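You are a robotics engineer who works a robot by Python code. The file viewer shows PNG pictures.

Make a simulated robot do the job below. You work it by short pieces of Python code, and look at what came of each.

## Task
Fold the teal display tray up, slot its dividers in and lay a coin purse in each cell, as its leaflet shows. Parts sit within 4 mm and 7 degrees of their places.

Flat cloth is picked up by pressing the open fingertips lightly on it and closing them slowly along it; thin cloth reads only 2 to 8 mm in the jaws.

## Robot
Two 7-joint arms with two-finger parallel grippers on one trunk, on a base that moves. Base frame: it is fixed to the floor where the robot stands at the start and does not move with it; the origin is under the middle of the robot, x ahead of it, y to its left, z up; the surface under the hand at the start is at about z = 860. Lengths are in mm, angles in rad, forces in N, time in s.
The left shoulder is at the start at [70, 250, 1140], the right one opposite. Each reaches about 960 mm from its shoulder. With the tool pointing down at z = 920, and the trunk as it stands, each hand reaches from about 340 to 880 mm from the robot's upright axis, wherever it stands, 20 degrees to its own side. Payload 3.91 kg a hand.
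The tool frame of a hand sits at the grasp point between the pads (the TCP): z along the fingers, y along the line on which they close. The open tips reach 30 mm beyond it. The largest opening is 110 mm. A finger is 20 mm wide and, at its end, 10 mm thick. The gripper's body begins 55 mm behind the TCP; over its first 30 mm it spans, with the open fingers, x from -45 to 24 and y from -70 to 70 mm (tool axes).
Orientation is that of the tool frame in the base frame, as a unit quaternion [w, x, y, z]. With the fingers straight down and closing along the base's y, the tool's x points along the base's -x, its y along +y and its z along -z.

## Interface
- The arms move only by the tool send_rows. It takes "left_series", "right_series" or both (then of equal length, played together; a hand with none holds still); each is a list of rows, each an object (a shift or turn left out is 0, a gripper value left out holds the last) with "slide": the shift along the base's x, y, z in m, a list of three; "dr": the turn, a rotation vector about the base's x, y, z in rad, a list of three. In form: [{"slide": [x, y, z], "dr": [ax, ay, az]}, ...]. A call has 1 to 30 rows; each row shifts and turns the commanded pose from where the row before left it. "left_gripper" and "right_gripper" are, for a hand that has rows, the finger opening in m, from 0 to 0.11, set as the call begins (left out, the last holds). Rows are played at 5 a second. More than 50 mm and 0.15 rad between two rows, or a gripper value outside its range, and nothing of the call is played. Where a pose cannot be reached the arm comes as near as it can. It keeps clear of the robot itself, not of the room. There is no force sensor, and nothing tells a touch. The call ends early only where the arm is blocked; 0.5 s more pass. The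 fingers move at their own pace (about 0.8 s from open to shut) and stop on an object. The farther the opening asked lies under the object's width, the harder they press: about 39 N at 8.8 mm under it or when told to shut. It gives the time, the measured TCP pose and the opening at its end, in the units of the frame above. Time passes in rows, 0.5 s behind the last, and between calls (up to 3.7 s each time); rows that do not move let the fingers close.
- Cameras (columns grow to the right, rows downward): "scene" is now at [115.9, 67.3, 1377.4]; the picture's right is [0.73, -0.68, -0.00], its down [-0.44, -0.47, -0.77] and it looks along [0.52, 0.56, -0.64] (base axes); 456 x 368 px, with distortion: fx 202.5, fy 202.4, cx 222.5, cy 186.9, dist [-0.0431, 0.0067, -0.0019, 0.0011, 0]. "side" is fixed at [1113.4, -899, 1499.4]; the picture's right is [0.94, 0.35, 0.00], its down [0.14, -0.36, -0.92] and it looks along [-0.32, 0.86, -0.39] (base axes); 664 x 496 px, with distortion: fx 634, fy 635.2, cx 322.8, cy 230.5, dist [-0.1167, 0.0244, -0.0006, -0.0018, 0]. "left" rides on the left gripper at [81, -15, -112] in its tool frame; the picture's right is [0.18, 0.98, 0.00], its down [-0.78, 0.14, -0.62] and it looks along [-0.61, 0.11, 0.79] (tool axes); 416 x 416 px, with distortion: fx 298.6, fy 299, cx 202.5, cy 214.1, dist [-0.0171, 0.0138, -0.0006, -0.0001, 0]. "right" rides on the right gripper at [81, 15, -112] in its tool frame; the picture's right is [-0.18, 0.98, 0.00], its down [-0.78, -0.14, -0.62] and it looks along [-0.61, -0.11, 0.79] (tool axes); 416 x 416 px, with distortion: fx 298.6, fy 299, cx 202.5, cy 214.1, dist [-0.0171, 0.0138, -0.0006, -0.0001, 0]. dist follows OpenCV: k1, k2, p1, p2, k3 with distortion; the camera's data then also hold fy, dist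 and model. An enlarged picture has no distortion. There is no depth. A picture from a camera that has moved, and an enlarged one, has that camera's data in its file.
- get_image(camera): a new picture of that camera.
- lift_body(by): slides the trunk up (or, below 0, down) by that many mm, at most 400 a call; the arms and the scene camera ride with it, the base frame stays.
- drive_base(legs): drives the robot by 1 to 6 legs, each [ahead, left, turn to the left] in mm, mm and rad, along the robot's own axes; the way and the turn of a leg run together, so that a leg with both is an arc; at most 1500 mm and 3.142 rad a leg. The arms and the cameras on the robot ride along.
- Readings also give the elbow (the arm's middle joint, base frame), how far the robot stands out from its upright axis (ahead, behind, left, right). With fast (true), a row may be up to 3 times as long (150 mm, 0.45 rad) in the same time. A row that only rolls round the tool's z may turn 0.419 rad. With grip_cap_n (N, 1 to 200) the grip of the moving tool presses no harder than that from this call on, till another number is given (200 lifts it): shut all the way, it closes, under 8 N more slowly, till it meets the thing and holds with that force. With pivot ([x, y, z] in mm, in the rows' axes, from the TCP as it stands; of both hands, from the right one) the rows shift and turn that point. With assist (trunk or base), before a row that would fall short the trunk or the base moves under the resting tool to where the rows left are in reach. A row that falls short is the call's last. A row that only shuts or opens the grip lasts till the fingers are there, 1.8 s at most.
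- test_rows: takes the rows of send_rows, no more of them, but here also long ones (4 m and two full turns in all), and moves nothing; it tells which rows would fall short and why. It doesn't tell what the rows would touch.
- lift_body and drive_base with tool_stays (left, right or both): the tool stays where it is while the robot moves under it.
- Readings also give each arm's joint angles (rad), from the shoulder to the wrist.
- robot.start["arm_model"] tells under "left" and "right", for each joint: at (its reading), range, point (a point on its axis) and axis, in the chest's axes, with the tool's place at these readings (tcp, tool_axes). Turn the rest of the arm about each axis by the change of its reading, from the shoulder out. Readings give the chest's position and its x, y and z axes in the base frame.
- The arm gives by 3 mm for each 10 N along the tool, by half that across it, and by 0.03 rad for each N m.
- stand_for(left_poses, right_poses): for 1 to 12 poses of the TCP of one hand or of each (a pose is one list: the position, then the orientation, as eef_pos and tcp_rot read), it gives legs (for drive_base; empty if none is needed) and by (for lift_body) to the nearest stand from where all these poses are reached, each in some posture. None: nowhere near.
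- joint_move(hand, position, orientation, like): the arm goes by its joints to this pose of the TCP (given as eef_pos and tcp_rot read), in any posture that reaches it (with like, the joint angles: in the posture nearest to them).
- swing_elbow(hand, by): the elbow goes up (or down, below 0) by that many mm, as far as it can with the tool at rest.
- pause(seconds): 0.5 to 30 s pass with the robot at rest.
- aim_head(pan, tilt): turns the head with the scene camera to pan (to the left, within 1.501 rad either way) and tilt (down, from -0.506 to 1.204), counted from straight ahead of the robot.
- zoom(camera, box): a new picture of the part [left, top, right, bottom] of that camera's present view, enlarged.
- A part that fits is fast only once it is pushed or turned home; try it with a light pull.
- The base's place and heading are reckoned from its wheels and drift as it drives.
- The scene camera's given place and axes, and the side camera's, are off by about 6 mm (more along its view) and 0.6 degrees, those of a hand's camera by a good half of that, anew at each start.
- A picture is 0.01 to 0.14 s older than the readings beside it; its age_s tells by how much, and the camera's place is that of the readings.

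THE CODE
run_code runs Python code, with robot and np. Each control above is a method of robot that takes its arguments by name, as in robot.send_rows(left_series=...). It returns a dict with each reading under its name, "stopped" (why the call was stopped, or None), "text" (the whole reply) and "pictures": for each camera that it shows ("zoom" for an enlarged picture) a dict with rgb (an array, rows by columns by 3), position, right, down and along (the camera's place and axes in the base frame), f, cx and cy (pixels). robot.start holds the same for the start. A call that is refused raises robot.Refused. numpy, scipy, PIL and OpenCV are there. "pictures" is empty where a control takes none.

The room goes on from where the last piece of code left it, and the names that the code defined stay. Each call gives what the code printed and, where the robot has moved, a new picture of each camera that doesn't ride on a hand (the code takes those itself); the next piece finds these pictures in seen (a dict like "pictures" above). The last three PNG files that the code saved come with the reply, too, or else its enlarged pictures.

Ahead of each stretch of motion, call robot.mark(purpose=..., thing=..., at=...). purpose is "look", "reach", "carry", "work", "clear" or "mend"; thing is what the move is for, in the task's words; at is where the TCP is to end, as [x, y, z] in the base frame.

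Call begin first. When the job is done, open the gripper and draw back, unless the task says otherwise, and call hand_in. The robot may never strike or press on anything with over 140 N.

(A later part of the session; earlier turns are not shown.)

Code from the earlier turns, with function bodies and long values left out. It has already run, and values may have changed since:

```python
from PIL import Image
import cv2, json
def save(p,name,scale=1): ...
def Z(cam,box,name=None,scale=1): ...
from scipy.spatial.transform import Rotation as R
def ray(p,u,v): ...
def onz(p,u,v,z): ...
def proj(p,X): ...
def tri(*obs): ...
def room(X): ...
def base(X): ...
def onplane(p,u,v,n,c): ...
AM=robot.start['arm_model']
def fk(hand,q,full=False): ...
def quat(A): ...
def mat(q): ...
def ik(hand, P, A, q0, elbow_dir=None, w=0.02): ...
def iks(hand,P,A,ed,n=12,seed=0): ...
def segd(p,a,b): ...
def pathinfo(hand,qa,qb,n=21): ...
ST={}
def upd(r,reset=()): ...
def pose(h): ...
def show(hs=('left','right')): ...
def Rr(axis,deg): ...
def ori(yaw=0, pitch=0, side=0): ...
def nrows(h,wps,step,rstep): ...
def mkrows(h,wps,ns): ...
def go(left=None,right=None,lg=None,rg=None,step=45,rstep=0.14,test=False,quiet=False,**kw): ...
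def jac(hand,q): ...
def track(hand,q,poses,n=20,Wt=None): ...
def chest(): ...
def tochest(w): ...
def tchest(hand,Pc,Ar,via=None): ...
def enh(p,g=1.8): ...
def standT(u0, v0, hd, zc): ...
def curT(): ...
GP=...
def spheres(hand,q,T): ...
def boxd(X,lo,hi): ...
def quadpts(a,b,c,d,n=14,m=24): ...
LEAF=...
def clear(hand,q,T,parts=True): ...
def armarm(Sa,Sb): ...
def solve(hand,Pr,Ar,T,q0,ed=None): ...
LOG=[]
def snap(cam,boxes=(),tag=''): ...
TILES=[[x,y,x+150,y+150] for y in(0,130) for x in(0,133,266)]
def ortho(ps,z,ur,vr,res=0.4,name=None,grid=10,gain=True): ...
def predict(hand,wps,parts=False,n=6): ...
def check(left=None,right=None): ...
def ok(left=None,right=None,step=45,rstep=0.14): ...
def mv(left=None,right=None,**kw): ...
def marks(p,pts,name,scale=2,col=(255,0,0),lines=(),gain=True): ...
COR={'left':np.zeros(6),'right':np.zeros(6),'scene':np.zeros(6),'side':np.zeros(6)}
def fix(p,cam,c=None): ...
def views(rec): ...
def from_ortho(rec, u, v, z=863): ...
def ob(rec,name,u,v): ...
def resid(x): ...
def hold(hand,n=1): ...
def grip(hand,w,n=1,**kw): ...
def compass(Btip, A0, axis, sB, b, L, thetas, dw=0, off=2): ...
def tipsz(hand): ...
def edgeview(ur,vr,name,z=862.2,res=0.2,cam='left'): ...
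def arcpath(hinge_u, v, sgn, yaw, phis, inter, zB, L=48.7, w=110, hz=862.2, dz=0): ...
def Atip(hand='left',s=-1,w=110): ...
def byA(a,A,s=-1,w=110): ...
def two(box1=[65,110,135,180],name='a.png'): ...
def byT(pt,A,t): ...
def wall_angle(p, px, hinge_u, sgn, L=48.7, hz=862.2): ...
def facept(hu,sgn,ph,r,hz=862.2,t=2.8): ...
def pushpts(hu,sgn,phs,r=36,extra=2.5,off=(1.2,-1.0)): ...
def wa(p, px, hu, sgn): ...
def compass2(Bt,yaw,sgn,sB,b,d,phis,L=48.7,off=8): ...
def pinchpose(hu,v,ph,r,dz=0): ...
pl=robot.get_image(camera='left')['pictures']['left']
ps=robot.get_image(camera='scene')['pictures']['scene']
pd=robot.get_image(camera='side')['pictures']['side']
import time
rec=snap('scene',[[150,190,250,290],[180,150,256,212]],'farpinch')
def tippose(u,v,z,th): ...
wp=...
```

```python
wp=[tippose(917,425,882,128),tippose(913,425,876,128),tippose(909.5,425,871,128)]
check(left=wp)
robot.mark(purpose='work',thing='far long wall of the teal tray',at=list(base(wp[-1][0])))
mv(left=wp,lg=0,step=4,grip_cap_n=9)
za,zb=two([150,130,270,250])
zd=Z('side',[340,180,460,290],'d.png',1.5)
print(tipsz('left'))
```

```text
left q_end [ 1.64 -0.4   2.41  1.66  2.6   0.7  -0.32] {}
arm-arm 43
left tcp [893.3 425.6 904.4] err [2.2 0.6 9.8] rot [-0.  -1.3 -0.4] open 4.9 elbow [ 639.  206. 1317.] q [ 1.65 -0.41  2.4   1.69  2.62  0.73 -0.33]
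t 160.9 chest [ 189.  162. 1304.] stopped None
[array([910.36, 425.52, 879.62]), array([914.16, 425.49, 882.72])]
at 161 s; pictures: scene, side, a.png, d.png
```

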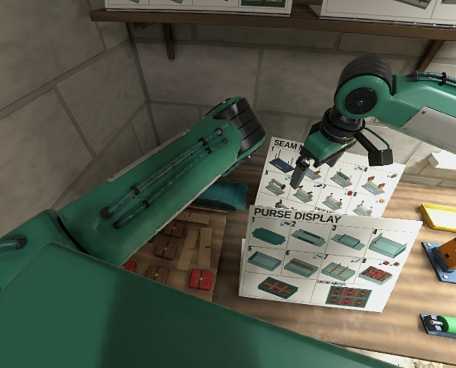

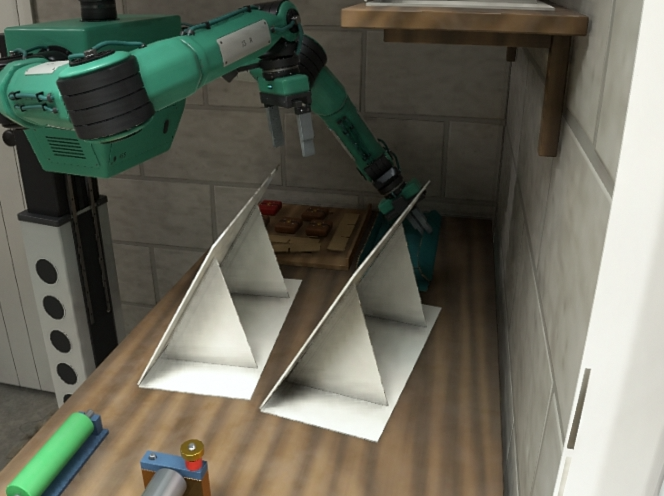

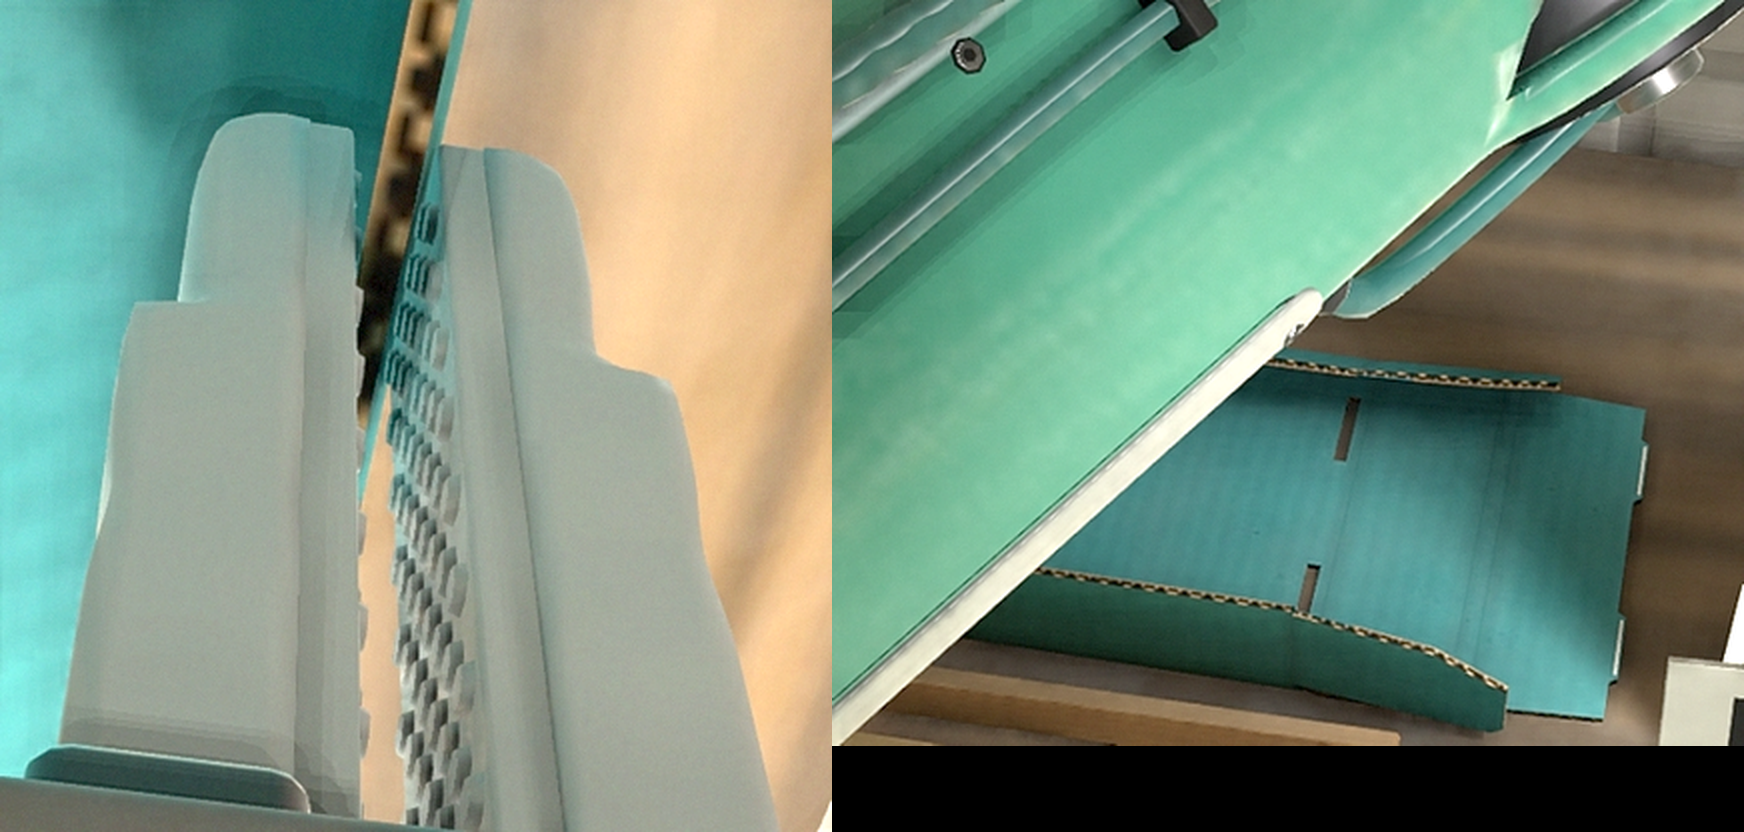

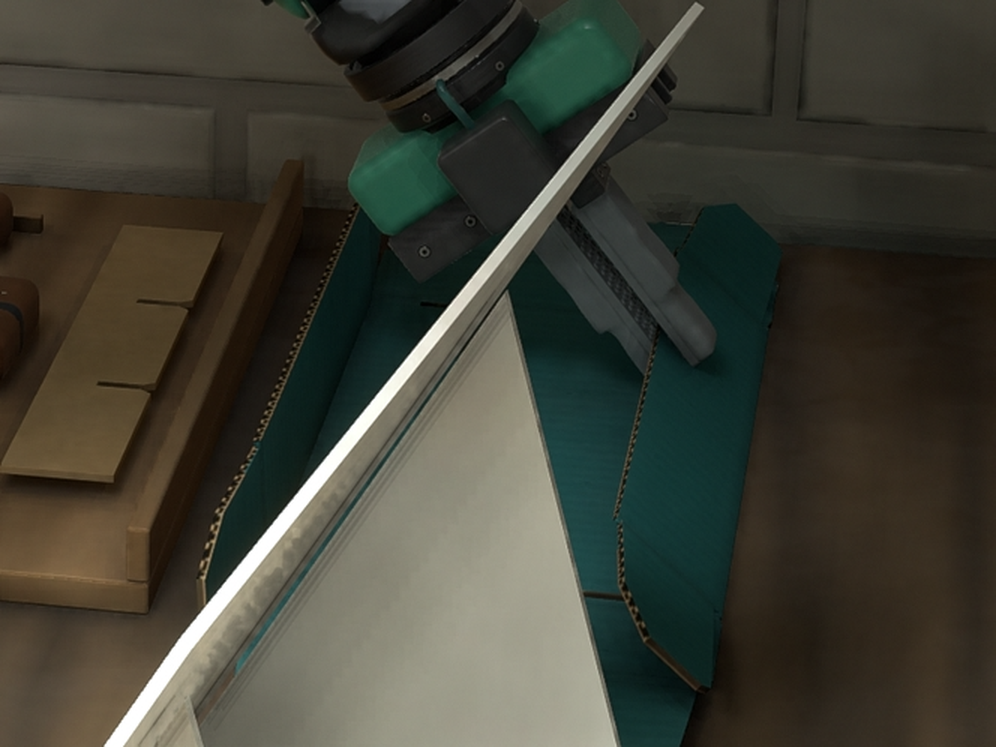

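```python
print(GP); print(LEAF.shape, LEAF.min(0), LEAF.max(0))
for h in ('left','right'):
    print(h, json.dumps(robot.start['arm_model'][h]))
print(ST)
```

```text
[[ -40.  -64.  -62.    8.]
 [ -40.  -64. -105.    8.]
 [ -40.    0.  -62.    8.]
 [ -40.    0. -105.    8.]
 [ -40.   64.  -62.    8.]
 [ -40.   64. -105.    8.]
 [  20.  -64.  -62.    8.]
 [  20.  -64. -105.    8.]
 [  20.    0.  -62.    8.]
 [  20.    0. -105.    8.]
 [  20.   64.  -62.    8.]
 [  20.   64. -105.    8.]
 [   0.  -62.   20.   12.]
 [   0.  -62.  -20.   12.]
 [   0.   62.   20.   12.]
 [   0.   62.  -20.   12.]
 [  85.    0. -122.   32.]
 [  50.    0. -140.   25.]]
(672, 3) [ 472. -320.  860.] [ 925.  150. 1126.]
left {"at": [2.03174, 0.03892, 1.18124, 2.26212, 0.991, 1.53886, 0.75852], "range": [[-1.15192, 2.96706], [-0.40143, 2.56563], [-2.56563, 2.56563], [0.03491, 2.51327], [-2.86234, 2.86234], [-2.00713, 2.00713], [-3.00197, 3.00197]], "point": [[66.0, 173.1, 0.8], [66.0, 248.7, 0.8], [173.2, 253.3, 54.6], [419.3, 282.6, 186.4], [344.6, 376.3, 193.2], [162.1, 549.3, 184.3], [162.4, 549.4, 129.3]], "axis": [[0.0, -1.0, -0.0011], [-0.4479, -0.001, 0.8941], [-0.8934, -0.0384, -0.4476], [-0.4011, -0.3804, 0.8333], [0.7254, -0.6874, 0.0353], [-0.6877, -0.726, -0.005], [-0.006, -0.0013, 1.0]], "slides": [false, false, false, false, false, false, false], "tcp": [163.2, 549.5, -5.7], "tool_axes": [[-1.0, -0.0001, -0.006], [-0.0001, 1.0, 0.0013], [0.006, 0.0013, -1.0]]}
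right {"at": [1.63014, 0.12619, -1.10165, 1.84935, 1.76994, -2.00887, 1.78111], "range": [[-1.15192, 2.96706], [-0.40143, 2.56563], [-2.56563, 2.56563], [0.03491, 2.51327], [-2.86234, 2.86234], [-2.00713, 2.00713], [-3.00197, 3.00197]], "point": [[66.0, -175.7, 0.4], [66.0, -251.3, 0.3], [184.8, -266.4, 7.8], [463.7, -283.9, 34.4], [460.5, -176.7, 88.3], [412.2, 45.9, 195.2], [412.6, 46.0, 140.2]], "axis": [[0.0, -1.0, -0.0011], [0.0629, 0.0011, -0.998], [0.9901, -0.1258, 0.0622], [-0.1128, -0.4496, 0.8861], [-0.1919, 0.8848, 0.4245], [0.978, 0.2086, 0.0072], [0.007, 0.0018, -1.0]], "slides": [false, false, false, false, false, false, false], "tcp": [413.5, 46.2, 5.2], "tool_axes": [[-1.0, 0.0002, -0.007], [0.0001, 1.0, 0.0018], [0.007, 0.0018, -1.0]]}
{'stopped': None, 'time_s': 160.9, 'left_eef_pos': [823.5, 548.6, 904.4], 'left_tcp_rot': [0.221, 0.619, 0.71, 0.253], 'left_opening': 4.9, 'left_joint angles': [1.648, -0.414, 2.396, 1.688, 2.62, 0.731, -0.33], 'left_elbow': [603.3, 295.3, 1316.9], 'right_eef_pos': [673.4, 106.8, 1219.8], 'right_tcp_rot': [0.066, -0.421, 0.904, -0.019], 'right_opening': 110.0, 'right_joint angles': [1.695, 0.562, -1.419, 1.986, 1.618, -1.689, 0.56], 'right_elbow': [579.4, -252.9, 1350.5], 'trunk travel left (down, up)': [-736.0, 204.0], 'robot x, y, heading': [159.7, 188.3, 0.007], 'stands out': [695.0, 290.0, 450.0, 520.0], 'chest position': [164.4, 186.9, 1303.9], 'chest axes': [[1.0, 0.0054, -0.0031], [-0.0054, 1.0, 0.0013], [0.0031, -0.0013, 1.0]], 'head pan, tilt': [0.298, 0.848], 'arm_model': {'left': {'at': [2.03174, 0.03892, 1.18124, 2.26212, 0.991, 1.53886, 0.75852], 'range': [[-1.15192, 2.96706], [-0.40143, 2.56563], [-2.56563, 2.56563], [0.03491, 2.51327], [-2.86234, 2.86234], [-2.00713, 2.00713], [-3.00197, 3.00197]], 'point':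 [[66.0, 173.1, 0.8], [66.0, 248.7, 0.8], [173.2, 253.3, 54.6], [419.3, 282.6, 186.4], [344.6, 376.3, 193.2], [162.1, 549.3, 184.3], [162.4, 549.4, 129.3]], 'axis': [[0.0, -1.0, -0.0011], [-0.4479, -0.001, 0.8941], [-0.8934, -0.0384, -0.4476], [-0.4011, -0.3804, 0.8333], [0.7254, -0.6874, 0.0353], [-0.6877, -0.726, -0.005], [-0.006, -0.0013, 1.0]], 'slides': [False, False, False, False, False, False, False], 'tcp': [163.2, 549.5, -5.7], 'tool_axes': [[-1.0, -0.0001, -0.006], [-0.0001, 1.0, 0.0013], [0.006, 0.0013, -1.0]]}, 'right': {'at': [1.63014, 0.12619, -1.10165, 1.84935, 1.76994, -2.00887, 1.78111], 'range': [[-1.15192, 2.96706], [-0.40143, 2.56563], [-2.56563, 2.56563], [0.03491, 2.51327], [-2.86234, 2.86234], [-2.00713, 2.00713], [-3.00197, 3.00197]], 'point': [[66.0, -175.7, 0.4], [66.0, -251.3, 0.3], [184.8, -266.4, 7.8], [463.7, -283.9, 34.4], [460.5, -176.7, 88.3], [412.2, 45.9, 195.2], [412.6, 46.0, 140.2]], 'axis': [[0.0, -1.0, -0.0011], [0.0629, 0.0011, -0.998], [0.9901, -0.1258, 0.0622], [-0.1128, -0.4496, 0.8861], [-0.1919, 0.8848, 0.4245], [0.978, 0.2086, 0.0072], [0.007, 0.0018, -1.0]], 'slides': [False, False, False, False, False, False, False], 'tcp': [413.5, 46.2, 5.2], 'tool_axes': [[-1.0, 0.0002, -0.007], [0.0001, 1.0, 0.0018], [0.007, 0.0018, -1.0]]}}, "left joints allow a turn about the tool's z of": [2.618, -3.491], "right joints allow a turn about the tool's z of": [2.443, -3.491], 'left hand out of reach, approached as far as the arm can': 'row 6 (row 6: the arm is stretched; short by 5.0 mm and 0.017 rad)', 'cut short': 'leg 1'}
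at 161 s; pictures: none, as the robot has not moved
```

```python
def tipP(u,v,z,A): return (np.array([u,v,z],float)-A@np.array([0,0,30.]),A)
def fastik(hand,P,A,q,it=30):
    lo,hi=np.array(AM[hand]['range']).T; q=np.array(q,float)
    for i in range(it):
        p,a,pts,J=jac(hand,q); e=np.r_[(P-p)/1000,R.from_matrix(A@a.T).as_rotvec()*0.3]; J=J.copy(); J[3:]*=0.3
        if np.linalg.norm(e)<2e-4: return q,True
        dq=J.T@np.linalg.solve(J@J.T+1e-5*np.eye(6),e); dq*=min(1,0.4/np.abs(dq).max()); q=q+dq
    return q,False
def swivels(hand,Pr,Ar,T,q0,n=14,ds=0.13):
    c,C=T; P=C.T@(Pr-c); A=C.T@Ar; q,o=fastik(hand,P,A,q0)
    if not o: return []
    out=[q]
    for s in(1,-1):
        qq=q.copy(); nv=None
        for i in range(n):
            J=jac(hand,qq)[3]; v=np.linalg.svd(J)[2][-1]
            v=v*(np.sign(v[2])*s if nv is None else np.sign(v@nv)); nv=v
            qq,o=fastik(hand,P,A,qq+ds*v,6)
            if not o: break
            out.append(qq.copy())
    lo,hi=np.array(AM[hand]['range']).T; res=[]
    for q in out:
        jm=np.minimum(q-lo,hi-q); jm[3]=q[3]-0.15 if q[3]<1 else jm[3]
        d,S=clear(hand,q,T,False); res.append((min(min(d.values()),jm.min()*400),q,S,d,jm.min()))
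    return sorted(res,key=lambda x:-x[0])
qR0=np.array([1.5,0.0,-2.0,1.0,0.3,-1.0,0.3]); 
T=curT()
for ed in ([0,0,1],[0,-1,1]):
    c,C=T; P,A=tipP(830,290,862,ori(0,20))
    print([(o[0].round(2),o[1].round()) for o in iks('right',C.T@(P-c),C.T@A,ed,10)])
```

```text
[(array([ 1.51, -0.39, -2.3 ,  0.97,  1.55, -0.86,  1.37]), array([429., -85., -32.])), (array([ 1.51, -0.39, -2.3 ,  0.97, -1.59,  0.86, -1.77]), array([429., -85., -32.]))]
[(array([ 1.51, -0.39, -2.3 ,  0.97,  1.55, -0.86,  1.37]), array([429., -85., -33.])), (array([ 1.51, -0.39, -2.3 ,  0.97, -1.59,  0.86, -1.77]), array([429., -85., -33.]))]
at 161 s; pictures: none, as the robot has not moved
```

```python
seedR=[np.array([1.5,-0.2,-2.3,1.0,1.5,-0.9,1.3]),np.array([1.5,-0.2,-2.3,1.0,-1.5,0.9,-1.7])]
seedL=[np.array([1.55,-0.2,2.3,1.0,1.2,1.0,0.9]),np.array([1.55,-0.2,2.3,1.0,-1.5,-0.9,-1.3])]
def bestpose(hand,tip,T,oris,top=1):
    out=[]
    for o in oris:
        P,A=tipP(*tip,ori(*o))
        for s in (seedR if hand=='right' else seedL)[:1]:
            r_=swivels(hand,P,A,T,s,8,0.2)
            if r_: out.append((r_[0][0],o,r_))
    out.sort(key=lambda x:-x[0]); return out[:top]
t0=time.time()
RT=[(771,225,875),(955,225,875),(911,292,875),(830,335,890),(830,200,915)]
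LT_=[(786,460,868),(771,545,875),(955,545,875),(830,400,890)]
for st in [(186,164,-7.8,1300),(186,164,0,1300),(186,164,8,1300),(186,220,-7.8,1300),(186,220,0,1300),(186,220,0,1370),(186,260,-8,1300),(186,260,-8,1370)]:
    T=standT(st[0],st[1],np.radians(st[2]),st[3]); print(st)
    for tip in RT:
        b=bestpose('right',tip,T,[(0,10,0),(0,22,0),(0,22,10)])
        print('  R',tip,[(round(x[0]),x[1],min(x[2][0][3],key=x[2][0][3].get),round(x[2][0][4],2)) for x in b])
    for tip in LT_:
        b=bestpose('left',tip,T,[(-90,0,0),(0,15,0),(0,15,12),(0,15,-12)])
        print('  L',tip,[(round(x[0]),x[1],min(x[2][0][3],key=x[2][0][3].get),round(x[2][0][4],2)) for x in b])
    if time.time()-t0>100: break
print(time.time()-t0)
```

```text
(186, 164, -7.8, 1300)
  R (771, 225, 875) [(26, (0, 10, 0), 'leaf', np.float64(0.12))]
  R (955, 225, 875) [(31, (0, 22, 10), 'leaf', np.float64(0.09))]
  R (911, 292, 875) [(20, (0, 22, 10), 'leaf', np.float64(0.06))]
  R (830, 335, 890) [(19, (0, 22, 10), 'leaf', np.float64(0.08))]
  R (830, 200, 915) [(9, (0, 10, 0), 'leaf', np.float64(0.27))]
  L (786, 460, 868) [(47, (0, 15, -12), 'side', np.float64(0.12))]
  L (771, 545, 875) [(2, (0, 15, 12), 'side', np.float64(0.08))]
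  L (955, 545, 875) [(2, (0, 15, 12), 'side', np.float64(0.11))]
  L (830, 400, 890) [(19, (-90, 0, 0), 'shelf', np.float64(0.05))]
(186, 164, 0, 1300)
  R (771, 225, 875) [(26, (0, 10, 0), 'leaf', np.float64(0.11))]
  R (955, 225, 875) [(47, (0, 22, 0), 'leaf', np.float64(0.26))]
  R (911, 292, 875) [(67, (0, 22, 10), 'leaf', np.float64(0.21))]
  R (830, 335, 890) [(55, (0, 22, 10), 'leaf', np.float64(0.14))]
  R (830, 200, 915) [(9, (0, 10, 0), 'leaf', np.float64(0.37))]
  L (786, 460, 868) [(8, (-90, 0, 0), 'side', np.float64(0.02))]
  L (771, 545, 875) [(2, (0, 15, 12), 'side', np.float64(0.02))]
  L (955, 545, 875) [(2, (0, 15, 12), 'side', np.float64(0.02))]
  L (830, 400, 890) [(-17, (0, 15, -12), 'chest', np.float64(-0.04))]
(186, 164, 8, 1300)
  R (771, 225, 875) [(26, (0, 10, 0), 'leaf', np.float64(0.7))]
  R (955, 225, 875) [(47, (0, 22, 0), 'leaf', np.float64(0.28))]
  R (911, 292, 875) [(88, (0, 22, 0), 'leaf', np.float64(0.28))]
  R (830, 335, 890) [(85, (0, 10, 0), 'leaf', np.float64(0.3))]
  R (830, 200, 915) [(9, (0, 10, 0), 'leaf', np.float64(0.08))]
  L (786, 460, 868) [(-23, (0, 15, -12), 'side', np.float64(-0.06))]
  L (771, 545, 875) [(-8, (0, 15, 0), 'side', np.float64(-0.02))]
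  L (955, 545, 875) [(2, (0, 15, 12), 'side', np.float64(0.03))]
  L (830, 400, 890) [(-40, (0, 15, -12), 'chest', np.float64(-0.1))]
(186, 220, -7.8, 1300)
  R (771, 225, 875) [(26, (0, 10, 0), 'leaf', np.float64(0.13))]
  R (955, 225, 875) [(46, (0, 22, 0), 'leaf', np.float64(0.12))]
  R (911, 292, 875) [(50, (0, 22, 10), 'leaf', np.float64(0.16))]
  R (830, 335, 890) [(44, (0, 22, 10), 'leaf', np.float64(0.11))]
  R (830, 200, 915) [(9, (0, 10, 0), 'leaf', np.float64(0.38))]
  L (786, 460, 868) [(17, (0, 15, -12), 'side', np.float64(0.04))]
  L (771, 545, 875) [(2, (0, 15, 12), 'side', np.float64(0.04))]
  L (955, 545, 875) [(2, (0, 15, 12), 'side', np.float64(0.06))]
  L (830, 400, 890) [(-3, (0, 15, -12), 'chest', np.float64(-0.01))]
(186, 220, 0, 1300)
  R (771, 225, 875) [(26, (0, 10, 0), 'leaf', np.float64(0.06))]
  R (955, 225, 875) [(50, (0, 10, 0), 'leaf', np.float64(0.18))]
  R (911, 292, 875) [(80, (0, 22, 10), 'leaf', np.float64(0.21))]
  R (830, 335, 890) [(82, (0, 10, 0), 'leaf', np.float64(0.21))]
  R (830, 200, 915) [(9, (0, 10, 0), 'leaf', np.float64(0.11))]
  L (786, 460, 868) [(-14, (0, 15, -12), 'side', np.float64(-0.03))]
  L (771, 545, 875) [(-1, (0, 15, 0), 'side', np.float64(0.02))]
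  L (955, 545, 875) [(2, (0, 15, 12), 'side', np.float64(0.1))]
  L (830, 400, 890) [(-45, (-90, 0, 0), 'chest', np.float64(-0.11))]
(186, 220, 0, 1370)
  R (771, 225, 875) [(26, (0, 10, 0), 'leaf', np.float64(0.58))]
  R (955, 225, 875) [(58, (0, 10, 0), 'leaf', np.float64(0.18))]
  R (911, 292, 875) [(76, (0, 22, 10), 'leaf', np.float64(0.31))]
  R (830, 335, 890) [(80, (0, 10, 0), 'leaf', np.float64(0.21))]
  R (830, 200, 915) [(9, (0, 10, 0), 'leaf', np.float64(0.28))]
  L (786, 460, 868) [(-14, (-90, 0, 0), 'side', np.float64(-0.04))]
  L (771, 545, 875) [(-2, (0, 15, 0), 'side', np.float64(-0.01))]
  L (955, 545, 875) [(2, (0, 15, 12), 'side', np.float64(0.01))]
  L (830, 400, 890) [(-28, (-90, 0, 0), 'chest', np.float64(-0.07))]
(186, 260, -8, 1300)
  R (771, 225, 875) [(26, (0, 10, 0), 'leaf', np.float64(0.1))]
  R (955, 225, 875) [(47, (0, 22, 0), 'leaf', np.float64(0.12))]
  R (911, 292, 875) [(62, (0, 22, 10), 'leaf', np.float64(0.16))]
  R (830, 335, 890) [(63, (0, 10, 0), 'leaf', np.float64(0.16))]
  R (830, 200, 915) [(9, (0, 10, 0), 'leaf', np.float64(0.37))]
  L (786, 460, 868) [(-9, (-90, 0, 0), 'side', np.float64(-0.02))]
  L (771, 545, 875) [(-1, (0, 15, 0), 'side', np.float64(0.01))]
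  L (955, 545, 875) [(2, (0, 15, 12), 'side', np.float64(0.07))]
  L (830, 400, 890) [(-29, (-90, 0, 0), 'chest', np.float64(-0.07))]
(186, 260, -8, 1370)
  R (771, 225, 875) [(26, (0, 10, 0), 'leaf', np.float64(0.14))]
  R (955, 225, 875) [(47, (0, 22, 0), 'leaf', np.float64(0.17))]
  R (911, 292, 875) [(60, (0, 22, 10), 'leaf', np.float64(0.19))]
  R (830, 335, 890) [(59, (0, 10, 0), 'leaf', np.float64(0.15))]
  R (830, 200, 915) [(9, (0, 10, 0), 'leaf', np.float64(0.32))]
  L (786, 460, 868) [(7, (0, 15, -12), 'side', np.float64(0.02))]
  L (771, 545, 875) [(-1, (0, 15, 0), 'side', np.float64(0.06))]
  L (955, 545, 875) [(2, (0, 15, 12), 'side', np.float64(0.06))]
  L (830, 400, 890) [(-23, (0, 15, -12), 'side', np.float64(-0.06))]
9.06993556022644
at 161 s; pictures: none, as the robot has not moved
```

```python
def pairbest(T,Rp,Lp):
    rs=[];ls=[]
    for tip,os_ in [Rp]:
        for o in os_:
            P,A=tipP(*tip,ori(*o)); rs+=[(x,o) for x in swivels('right',P,A,T,seedR[0],8,0.15) if x[0]>-10]
    for tip,os_ in [Lp]:
        for o in os_:
            P,A=tipP(*tip,ori(*o)); ls+=[(x,o) for x in swivels('left',P,A,T,seedL[0],8,0.15) if x[0]>-10]
    best=None
    for a,oa in rs:
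        for b,ob in ls:
            aa=armarm(a[2],b[2]); s=(min(a[0],b[0],aa),a[0]+b[0]+min(aa,60))
            if best is None or s>best[0]: best=(s,round(a[0]),oa,round(b[0]),ob,round(aa),a[1].round(2),b[1].round(2))
    return best[1:] if best else (len(rs),len(ls))
RO=[(0,p,s) for p in (10,20,28) for s in (0,10,20)]
LO=[(0,p,s) for p in (0,12,22) for s in (-12,0,20)]
PAIRS={'Lear n0':(((830,280,862),RO),((765,542,880),LO)),'Lear n1':(((830,280,862),RO),((815,480,875),LO)),'Lear f0':(((830,280,862),RO),((968,542,880),LO)),'Lear f1':(((830,280,862),RO),((912,480,875),LO)),
'Rear n0':(((768,225,880),RO),((863,480,862),LO)),'Rear n1':(((822,292,875),RO),((863,480,862),LO)),'Rear f0':(((972,228,882),RO),((863,480,862),LO)),'Rear f1':(((912,292,875),RO),((863,480,862),LO)),
'Rend a':(((845,195,862),[(0,p,-10) for p in (0,10,20)]),((863,480,862),LO)),'Rend b':(((845,275,890),[(0,p,0) for p in (0,10,20,28)]),((863,480,862),LO)),
'Lend a':(((830,250,862),RO),((863,520,862),[(0,p,10) for p in (0,10,20)])),'Lend b':(((830,250,862),RO),((863,440,890),[(0,p,0) for p in (0,10,20)]))}
t0=time.time()
for st in [(186,164,-7.8,1300),(186,164,-3,1300),(186,164,-3,1240),(186,200,-6,1280)]:
    T=standT(st[0],st[1],np.radians(st[2]),st[3]); print(st)
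    for k,(a,b) in PAIRS.items(): print('  ',k,pairbest(T,a,b)[:5])
print(time.time()-t0)
```

```text
(186, 164, -7.8, 1300)
   Lear n0 (44, (0, 10, 20), 9, (0, 0, 20), 108)
   Lear n1 (44, (0, 10, 20), 49, (0, 0, 0), 60)
   Lear f0 (44, (0, 10, 20), 9, (0, 0, 20), 70)
   Lear f1 (44, (0, 10, 20), 64, (0, 0, 0), 94)
   Rear n0 (28, (0, 10, 0), 64, (0, 0, 0), 61)
   Rear n1 (46, (0, 10, 20), 64, (0, 0, 0), 59)
   Rear f0 (34, (0, 28, 10), 64, (0, 0, 0), 120)
   Rear f1 (35, (0, 28, 20), 64, (0, 0, 0), 60)
   Rend a (21, (0, 0, -10), 64, (0, 0, 0), 92)
   Rend b (35, (0, 20, 0), 64, (0, 0, 0), 43)
   Lend a (37, (0, 10, 10), 27, (0, 0, 10), 60)
   Lend b (39, (0, 10, 0), 45, (0, 0, 0), 48)
(186, 164, -3, 1300)
   Lear n0 (56, (0, 10, 10), 9, (0, 0, 20), 90)
   Lear n1 (56, (0, 10, 10), 38, (0, 22, -12), 61)
   Lear f0 (56, (0, 10, 10), 9, (0, 0, 20), 63)
   Lear f1 (56, (0, 10, 10), 64, (0, 0, 0), 82)
   Rear n0 (28, (0, 10, 0), 50, (0, 0, 0), 83)
   Rear n1 (59, (0, 10, 20), 50, (0, 0, 0), 59)
   Rear f0 (51, (0, 28, 0), 50, (0, 0, 0), 108)
   Rear f1 (60, (0, 20, 20), 50, (0, 0, 0), 61)
   Rend a (21, (0, 0, -10), 50, (0, 0, 0), 103)
   Rend b (54, (0, 0, 0), 50, (0, 0, 0), 56)
   Lend a (51, (0, 10, 0), 27, (0, 0, 10), 76)
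   Lend b (51, (0, 10, 0), 31, (0, 0, 0), 48)
(186, 164, -3, 1240)
   Lear n0 (54, (0, 10, 10), 9, (0, 0, 20), 90)
   Lear n1 (54, (0, 10, 10), 38, (0, 12, -12), 61)
   Lear f0 (46, (0, 10, 20), 9, (0, 0, 20), 74)
   Lear f1 (54, (0, 10, 10), 64, (0, 0, 0), 82)
   Rear n0 (28, (0, 10, 0), 46, (0, 0, 0), 81)
   Rear n1 (56, (0, 10, 20), 46, (0, 0, 0), 59)
   Rear f0 (52, (0, 28, 0), 46, (0, 0, 0), 108)
   Rear f1 (59, (0, 20, 20), 46, (0, 0, 0), 61)
   Rend a (21, (0, 0, -10), 46, (0, 0, 0), 104)
   Rend b (51, (0, 0, 0), 46, (0, 0, 0), 56)
   Lend a (51, (0, 10, 0), 27, (0, 0, 10), 76)
   Lend b (51, (0, 10, 0), 18, (0, 0, 0), 48)
(186, 200, -6, 1280)
   Lear n0 (53, (0, 10, 10), 4, (0, 0, 20), 94)
   Lear n1 (53, (0, 10, 10), 37, (0, 0, -12), 61)
   Lear f0 (52, (0, 10, 10), 9, (0, 0, 20), 56)
   Lear f1 (53, (0, 10, 10), 56, (0, 0, 0), 82)
   Rear n0 (28, (0, 10, 0), 38, (0, 0, 0), 83)
   Rear n1 (58, (0, 10, 10), 38, (0, 0, 0), 57)
   Rear f0 (52, (0, 28, 0), 38, (0, 0, 0), 108)
   Rear f1 (61, (0, 20, 20), 38, (0, 0, 0), 61)
   Rend a (21, (0, 0, -10), 38, (0, 0, 0), 104)
   Rend b (57, (0, 0, 0), 38, (0, 0, 0), 56)
   Lend a (51, (0, 10, 0), 27, (0, 0, 10), 86)
   Lend b (51, (0, 10, 0), 21, (0, 0, 0), 48)
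38.72560977935791
at 161 s; pictures: none, as the robot has not moved
```

```python
robot.mark(purpose='work',thing='far long wall of the teal tray',at=list(base(tippose(908.5,425,868.5,128)[0])))
go(left=[tippose(908.5,425,868.5,128)]); print(tipsz('left'))
r=robot.pause(seconds=11); upd(r); show(('left',)); print(tipsz('left'))
wp=[tippose(915,425,882,126),tippose(921,425,890,118)]
robot.mark(purpose='clear',thing='far long wall of the teal tray',at=list(base(tippose(941,425,897,90)[0])))
mv(left=wp,rstep=0.1,step=8,quiet=True)
mv(left=[tippose(930,425,895,104),tippose(941,425,897,90)],lg=26,rstep=0.1,grip_cap_n=200)
za,zb=two([140,110,280,250])
zd=Z('side',[340,180,460,290],'d.png',1.5)
```

```text
left tcp [893.3 424.6 903.4] err [ 3.3 -0.4 11.3] rot [-0.2 -1.4 -0.3] open 4.9 elbow [ 635.  203. 1315.] q [ 1.64 -0.41  2.39  1.69  2.63  0.73 -0.33]
t 161.9 chest [ 189.  162. 1303.] stopped None
[array([910.49, 424.42, 878.67]), array([914.28, 424.41, 881.78])]
left tcp [891.5 425.2 901.6] err [1.5 0.2 9.5] rot [ 0.1 -1.3 -0.3] open 6.1 elbow [ 637.  204. 1318.] q [ 1.64 -0.42  2.39  1.69  2.63  0.73 -0.33]
t 173.0 chest [ 189.  163. 1303.] stopped None
[array([908.12, 425.15, 876.44]), array([912.84, 425.12, 880.3 ])]
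left tcp [939.9 427.8 927.9] err [-1.1  2.8  0.9] rot [ 0.  0. -0.] open 25.5 elbow [ 666.  270. 1318.] q [ 1.65 -0.25  2.29  1.14  1.16  0.98  0.97]
t 176.1 chest [ 193.  164. 1300.] stopped None
at 176 s; pictures: scene, side, a.png, d.png
```

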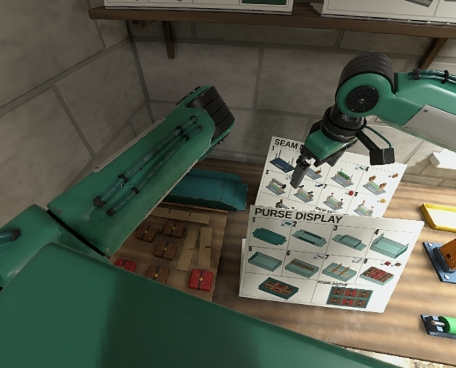

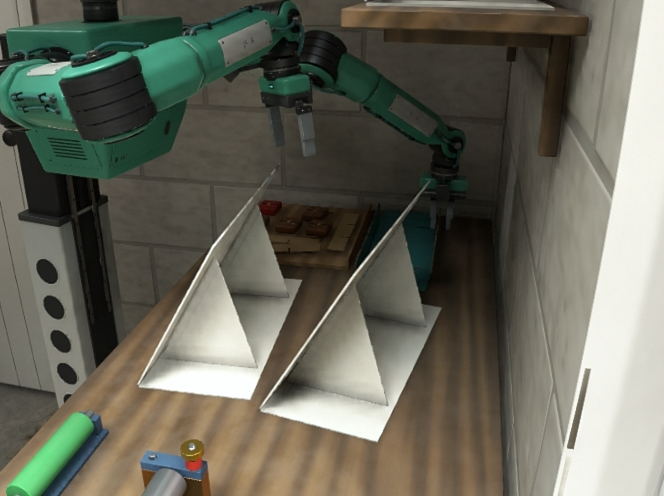

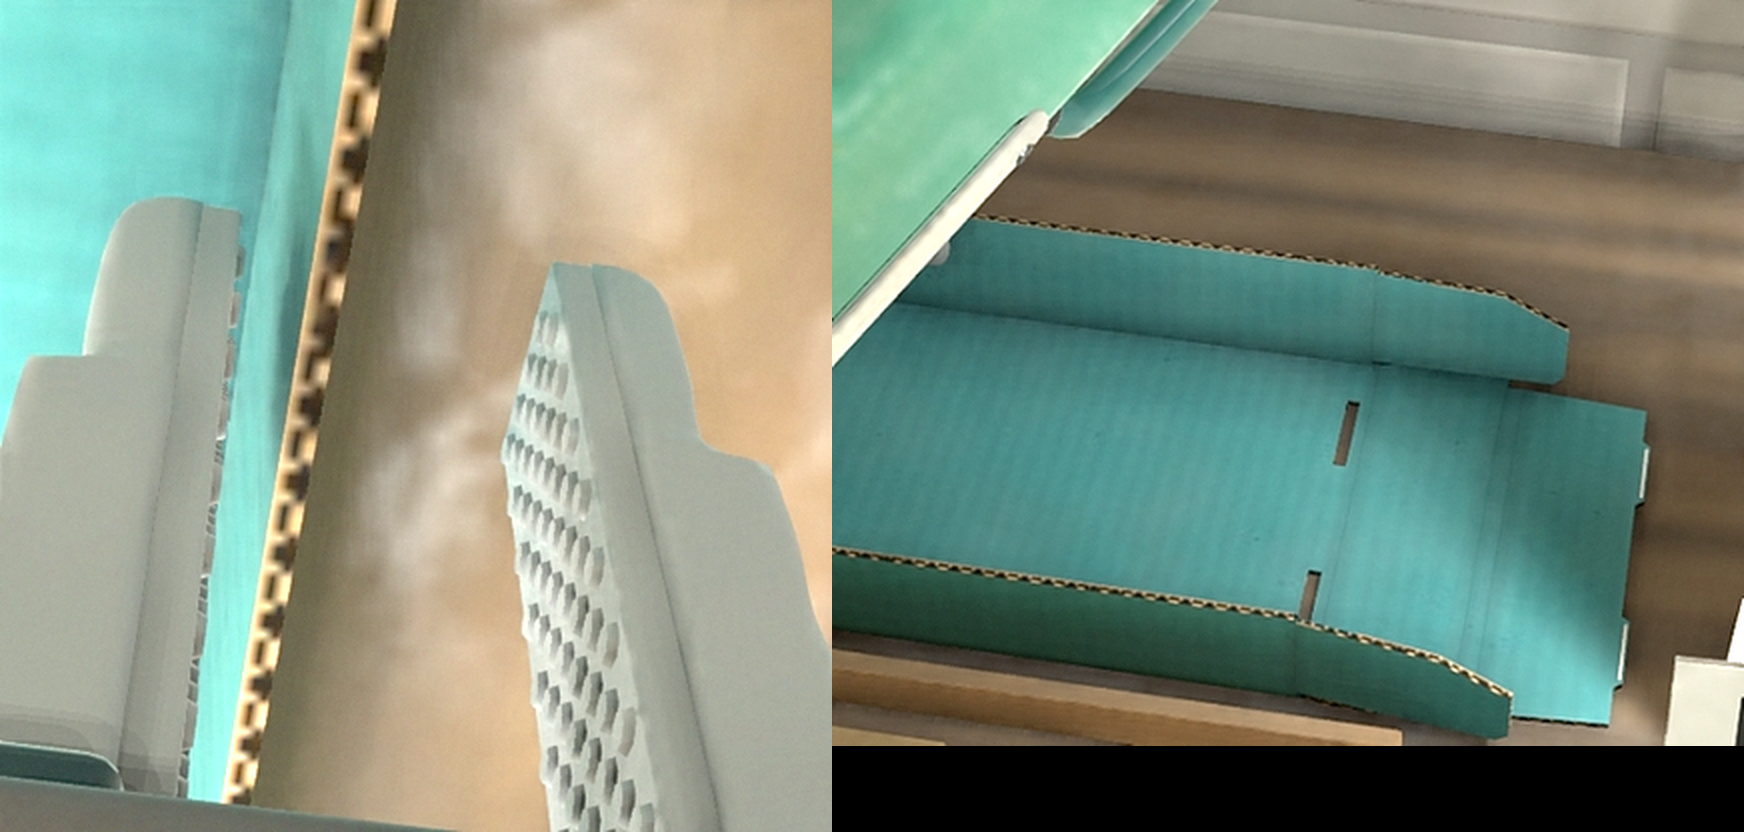

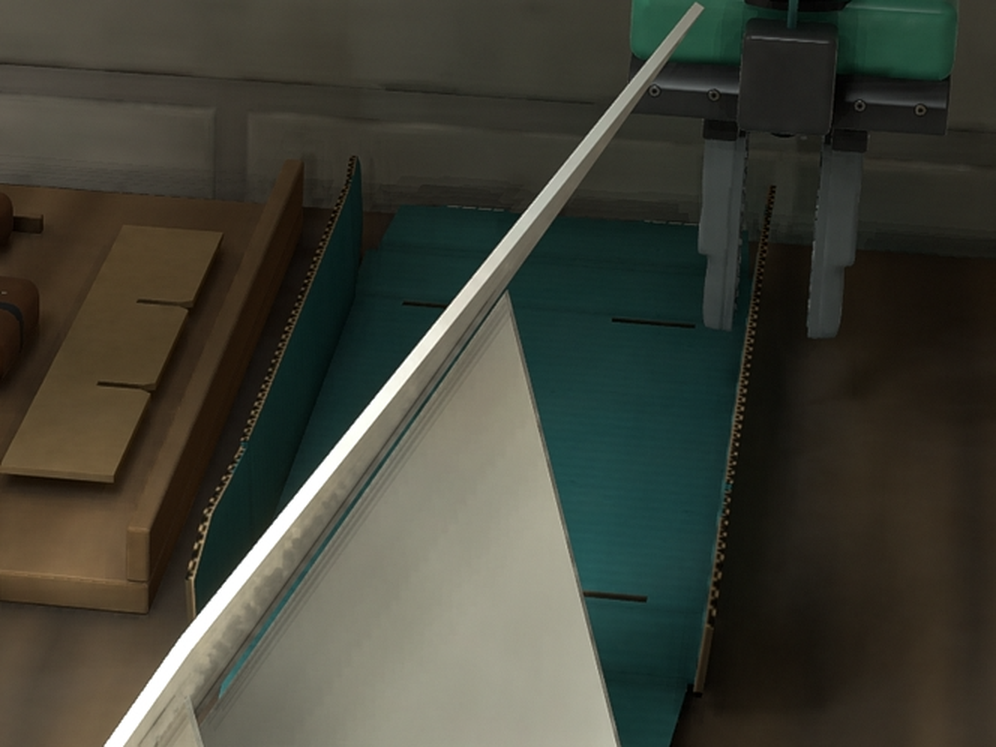

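```python
recS=snap('scene',[[180,150,256,212]],'walls'); recL=snap('left',TILES,'walls')
a=ortho(views(recS),862.2,(740,980),(130,430),0.35); b=ortho(views(recS),909.5,(740,980),(130,430),0.35)
Image.fromarray(np.hstack([a,b])).save('a.png')
a=ortho(views(recL),862.2,(740,980),(130,470),0.4); b=ortho(views(recL),909.5,(740,980),(130,470),0.4)
Image.fromarray(np.hstack([a,b])).save('b.png')
```

```text
at 176 s; pictures: a.png, b.png
```

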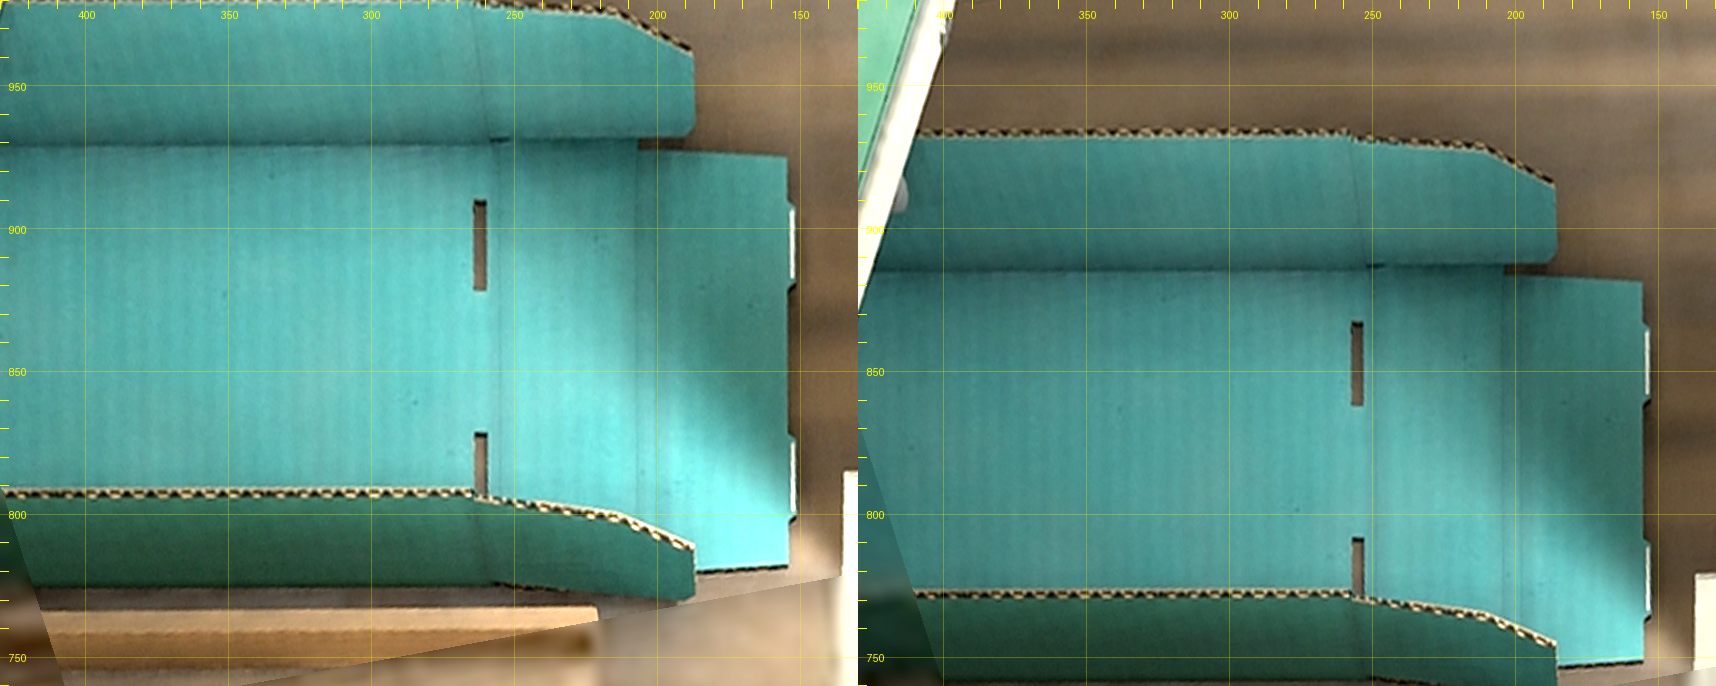

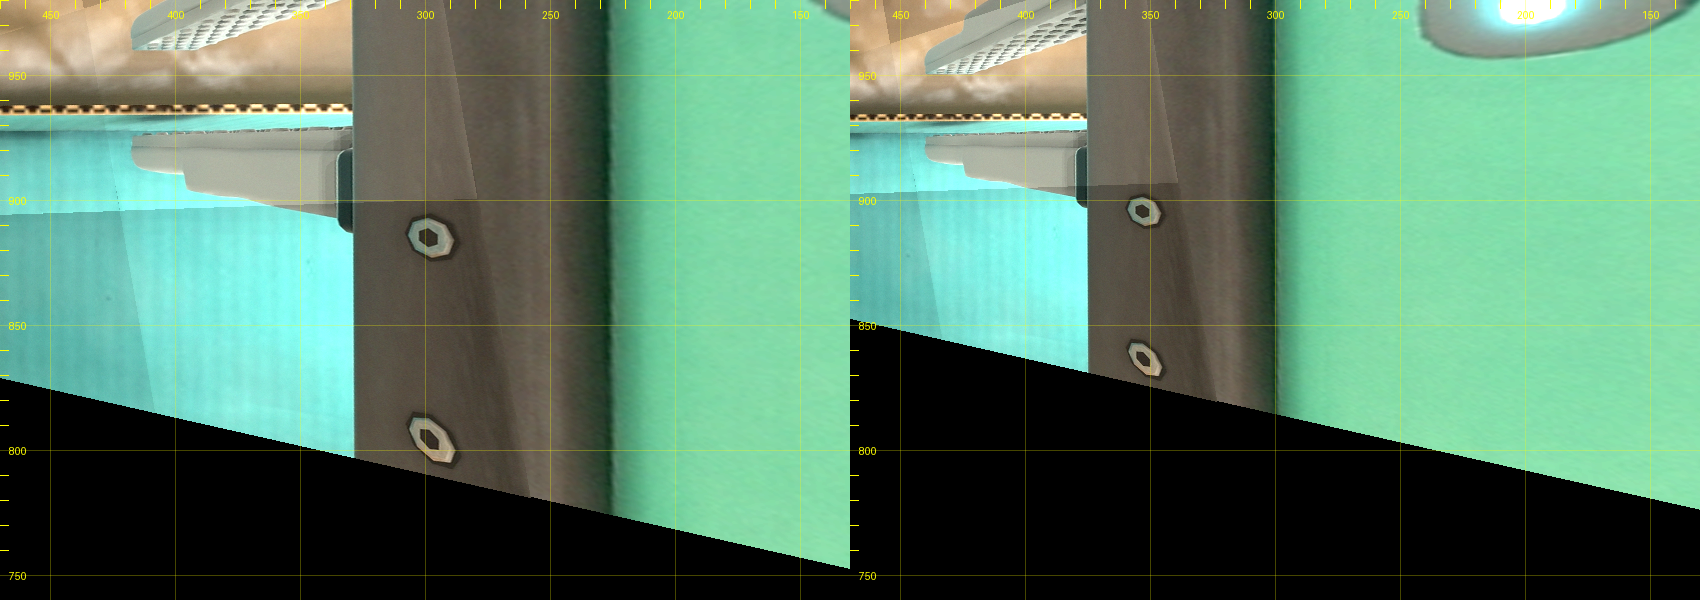

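```python
OPEN={'left':0,'right':0}
GP0=GP.copy()
def spheres(hand,q,T):
    P,A,pts,_=fk(hand,q,True); c,C=T; S=[]
    for t in (0.15,0.4,0.7): S.append([*(pts[1]+t*(pts[3]-pts[1])),62])
    S.append([*pts[3],72])
    for t in (0.15,0.3,0.45,0.6,0.8): S.append([*(pts[3]+t*(pts[5]-pts[3])),54])
    S.append([*pts[5],55]); S.append([*(pts[5]+0.3*(P-pts[5])),48])
    g=GP0.copy(); g[12:16,1]=np.sign(g[12:16,1])*(OPEN[hand]/2+5); g[16:,1]=-15 if hand=='left' else 15
    S=np.array(S); G=np.c_[P+g[:,:3]@A.T,g[:,3]]; S=np.vstack([S,G])
    Sr=S.copy(); Sr[:,:3]=c+S[:,:3]@C.T
    return Sr,S
# left: up, over to the far left ear
Lw=[tipP(941,430,925,ori(-90)),tipP(945,470,935,ori(-55,3,0)),tipP(955,530,930,ori(0,6,12))]
check(left=Lw); print(ok(left=Lw))
qLe=predict('left',Lw)[-1]
T=curT()
for tip,o in (((830,290,862),(0,10,15)),((790,280,1000),(0,10,10)),((765,270,1150),(0,10,5))):
    rs=swivels('right',*tipP(*tip,ori(*o)),T,seedR[0],12,0.13)
    SL=spheres('left',qLe,T)[0]
    print(tip)
    for x in sorted(rs,key=lambda x:x[1][2])[::2]: print('   ',round(x[0]),x[1].round(2),{k:round(v) for k,v in x[3].items() if v<70},round(armarm(x[2],SL)))
```

```text
left q_end [ 1.58 -0.24  2.05  1.17  1.27  0.92  2.44] {'side': 36}
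arm-arm 100
True
(830, 290, 862)
    -82 [ 1.71 -0.51 -2.77  1.    2.85 -0.45  0.65] {'leaf': 50} 30
    -46 [ 1.69 -0.46 -2.68  1.    2.64 -0.47  0.77] {'leaf': 51} 39
    -7 [ 1.66 -0.41 -2.58  1.    2.44 -0.5   0.88] {'leaf': 50} 51
    16 [ 1.62 -0.36 -2.48  1.    2.24 -0.55  0.97] {'leaf': 46} 63
    38 [ 1.57 -0.31 -2.36  1.    2.04 -0.62  1.04] {'leaf': 41} 73
    35 [ 1.51 -0.26 -2.22  1.    1.85 -0.7   1.09] {'leaf': 35} 84
    22 [ 1.43 -0.21 -2.08  1.    1.68 -0.78  1.12] {'leaf': 22} 95
    4 [ 1.35 -0.17 -1.93  1.    1.51 -0.88  1.12] {'leaf': 4} 95
    -16 [ 1.27 -0.15 -1.77  1.    1.35 -0.97  1.11] {'leaf': -16} 95
    -39 [ 1.18 -0.14 -1.61  1.    1.2  -1.07  1.07] {'leaf': -39} 95
    -44 [ 1.08 -0.14 -1.45  1.    1.05 -1.16  1.03] {'leaf': -44} 95
    -46 [ 0.99 -0.16 -1.28  1.    0.9  -1.24  0.97] {'leaf': -46} 95
    -42 [ 0.91 -0.19 -1.12  1.    0.75 -1.31  0.9 ] {'leaf': -42, 'chest': 59} 95
(790, 280, 1000)
    -36 [ 2.12 -0.49 -2.62  1.32  2.83 -0.52  0.78] {'chest': 55} -44
    -13 [ 2.08 -0.43 -2.54  1.32  2.63 -0.55  0.91] {'chest': 64} -39
    10 [ 2.03 -0.38 -2.46  1.32  2.43 -0.59  1.03] {} -34
    35 [ 1.98 -0.31 -2.37  1.32  2.24 -0.66  1.14] {} -27
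    59 [ 1.91 -0.25 -2.27  1.32  2.06 -0.74  1.22] {} -21
    83 [ 1.82 -0.19 -2.15  1.32  1.89 -0.84  1.28] {} -15
    103 [ 1.73 -0.14 -2.02  1.32  1.73 -0.95  1.31] {} -15
    97 [ 1.63 -0.1  -1.88  1.32  1.58 -1.07  1.32] {} -15
    78 [ 1.52 -0.07 -1.74  1.32  1.44 -1.19  1.32] {} -15
    38 [ 1.41 -0.06 -1.59  1.32  1.3  -1.3   1.29] {'leaf': 38} -15
    0 [ 1.29 -0.07 -1.45  1.32  1.16 -1.42  1.25] {'leaf': 0} -15
    -27 [ 1.19 -0.09 -1.3   1.32  1.02 -1.52  1.19] {'leaf': -27} -15
    -31 [ 1.08 -0.13 -1.16  1.32  0.87 -1.62  1.12] {'leaf': -31} -15
(765, 270, 1150)
    -38 [ 2.46 -0.45 -2.51  1.41  2.96 -0.76  0.73] {'shelf': 24, 'chest': 51, 'head': 32} -86
    7 [ 2.4  -0.38 -2.43  1.41  2.77 -0.78  0.86] {'shelf': 24, 'chest': 58, 'head': 54} -86
    24 [ 2.34 -0.32 -2.34  1.41  2.58 -0.83  0.98] {'shelf': 24, 'chest': 64} -86
    24 [ 2.26 -0.26 -2.24  1.41  2.4  -0.89  1.08] {'shelf': 24} -86
    24 [ 2.18 -0.2  -2.14  1.41  2.22 -0.97  1.17] {'shelf': 24} -86
    24 [ 2.08 -0.15 -2.02  1.41  2.06 -1.07  1.25] {'shelf': 24} -86
    24 [ 1.98 -0.11 -1.89  1.41  1.9  -1.18  1.3 ] {'shelf': 24} -86
    24 [ 1.87 -0.08 -1.76  1.41  1.75 -1.29  1.33] {'shelf': 24} -86
    24 [ 1.76 -0.06 -1.62  1.41  1.61 -1.42  1.35] {'shelf': 24} -86
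    24 [ 1.64 -0.07 -1.48  1.41  1.47 -1.54  1.34] {'shelf': 24} -86
    24 [ 1.53 -0.08 -1.34  1.41  1.33 -1.67  1.32] {'shelf': 24} -86
    24 [ 1.41 -0.12 -1.21  1.41  1.19 -1.78  1.28] {'shelf': 24, 'leaf': 48} -86
    12 [ 1.31 -0.16 -1.08  1.41  1.04 -1.89  1.23] {'shelf': 24, 'leaf': 12} -86
at 176 s; pictures: scene, side
```

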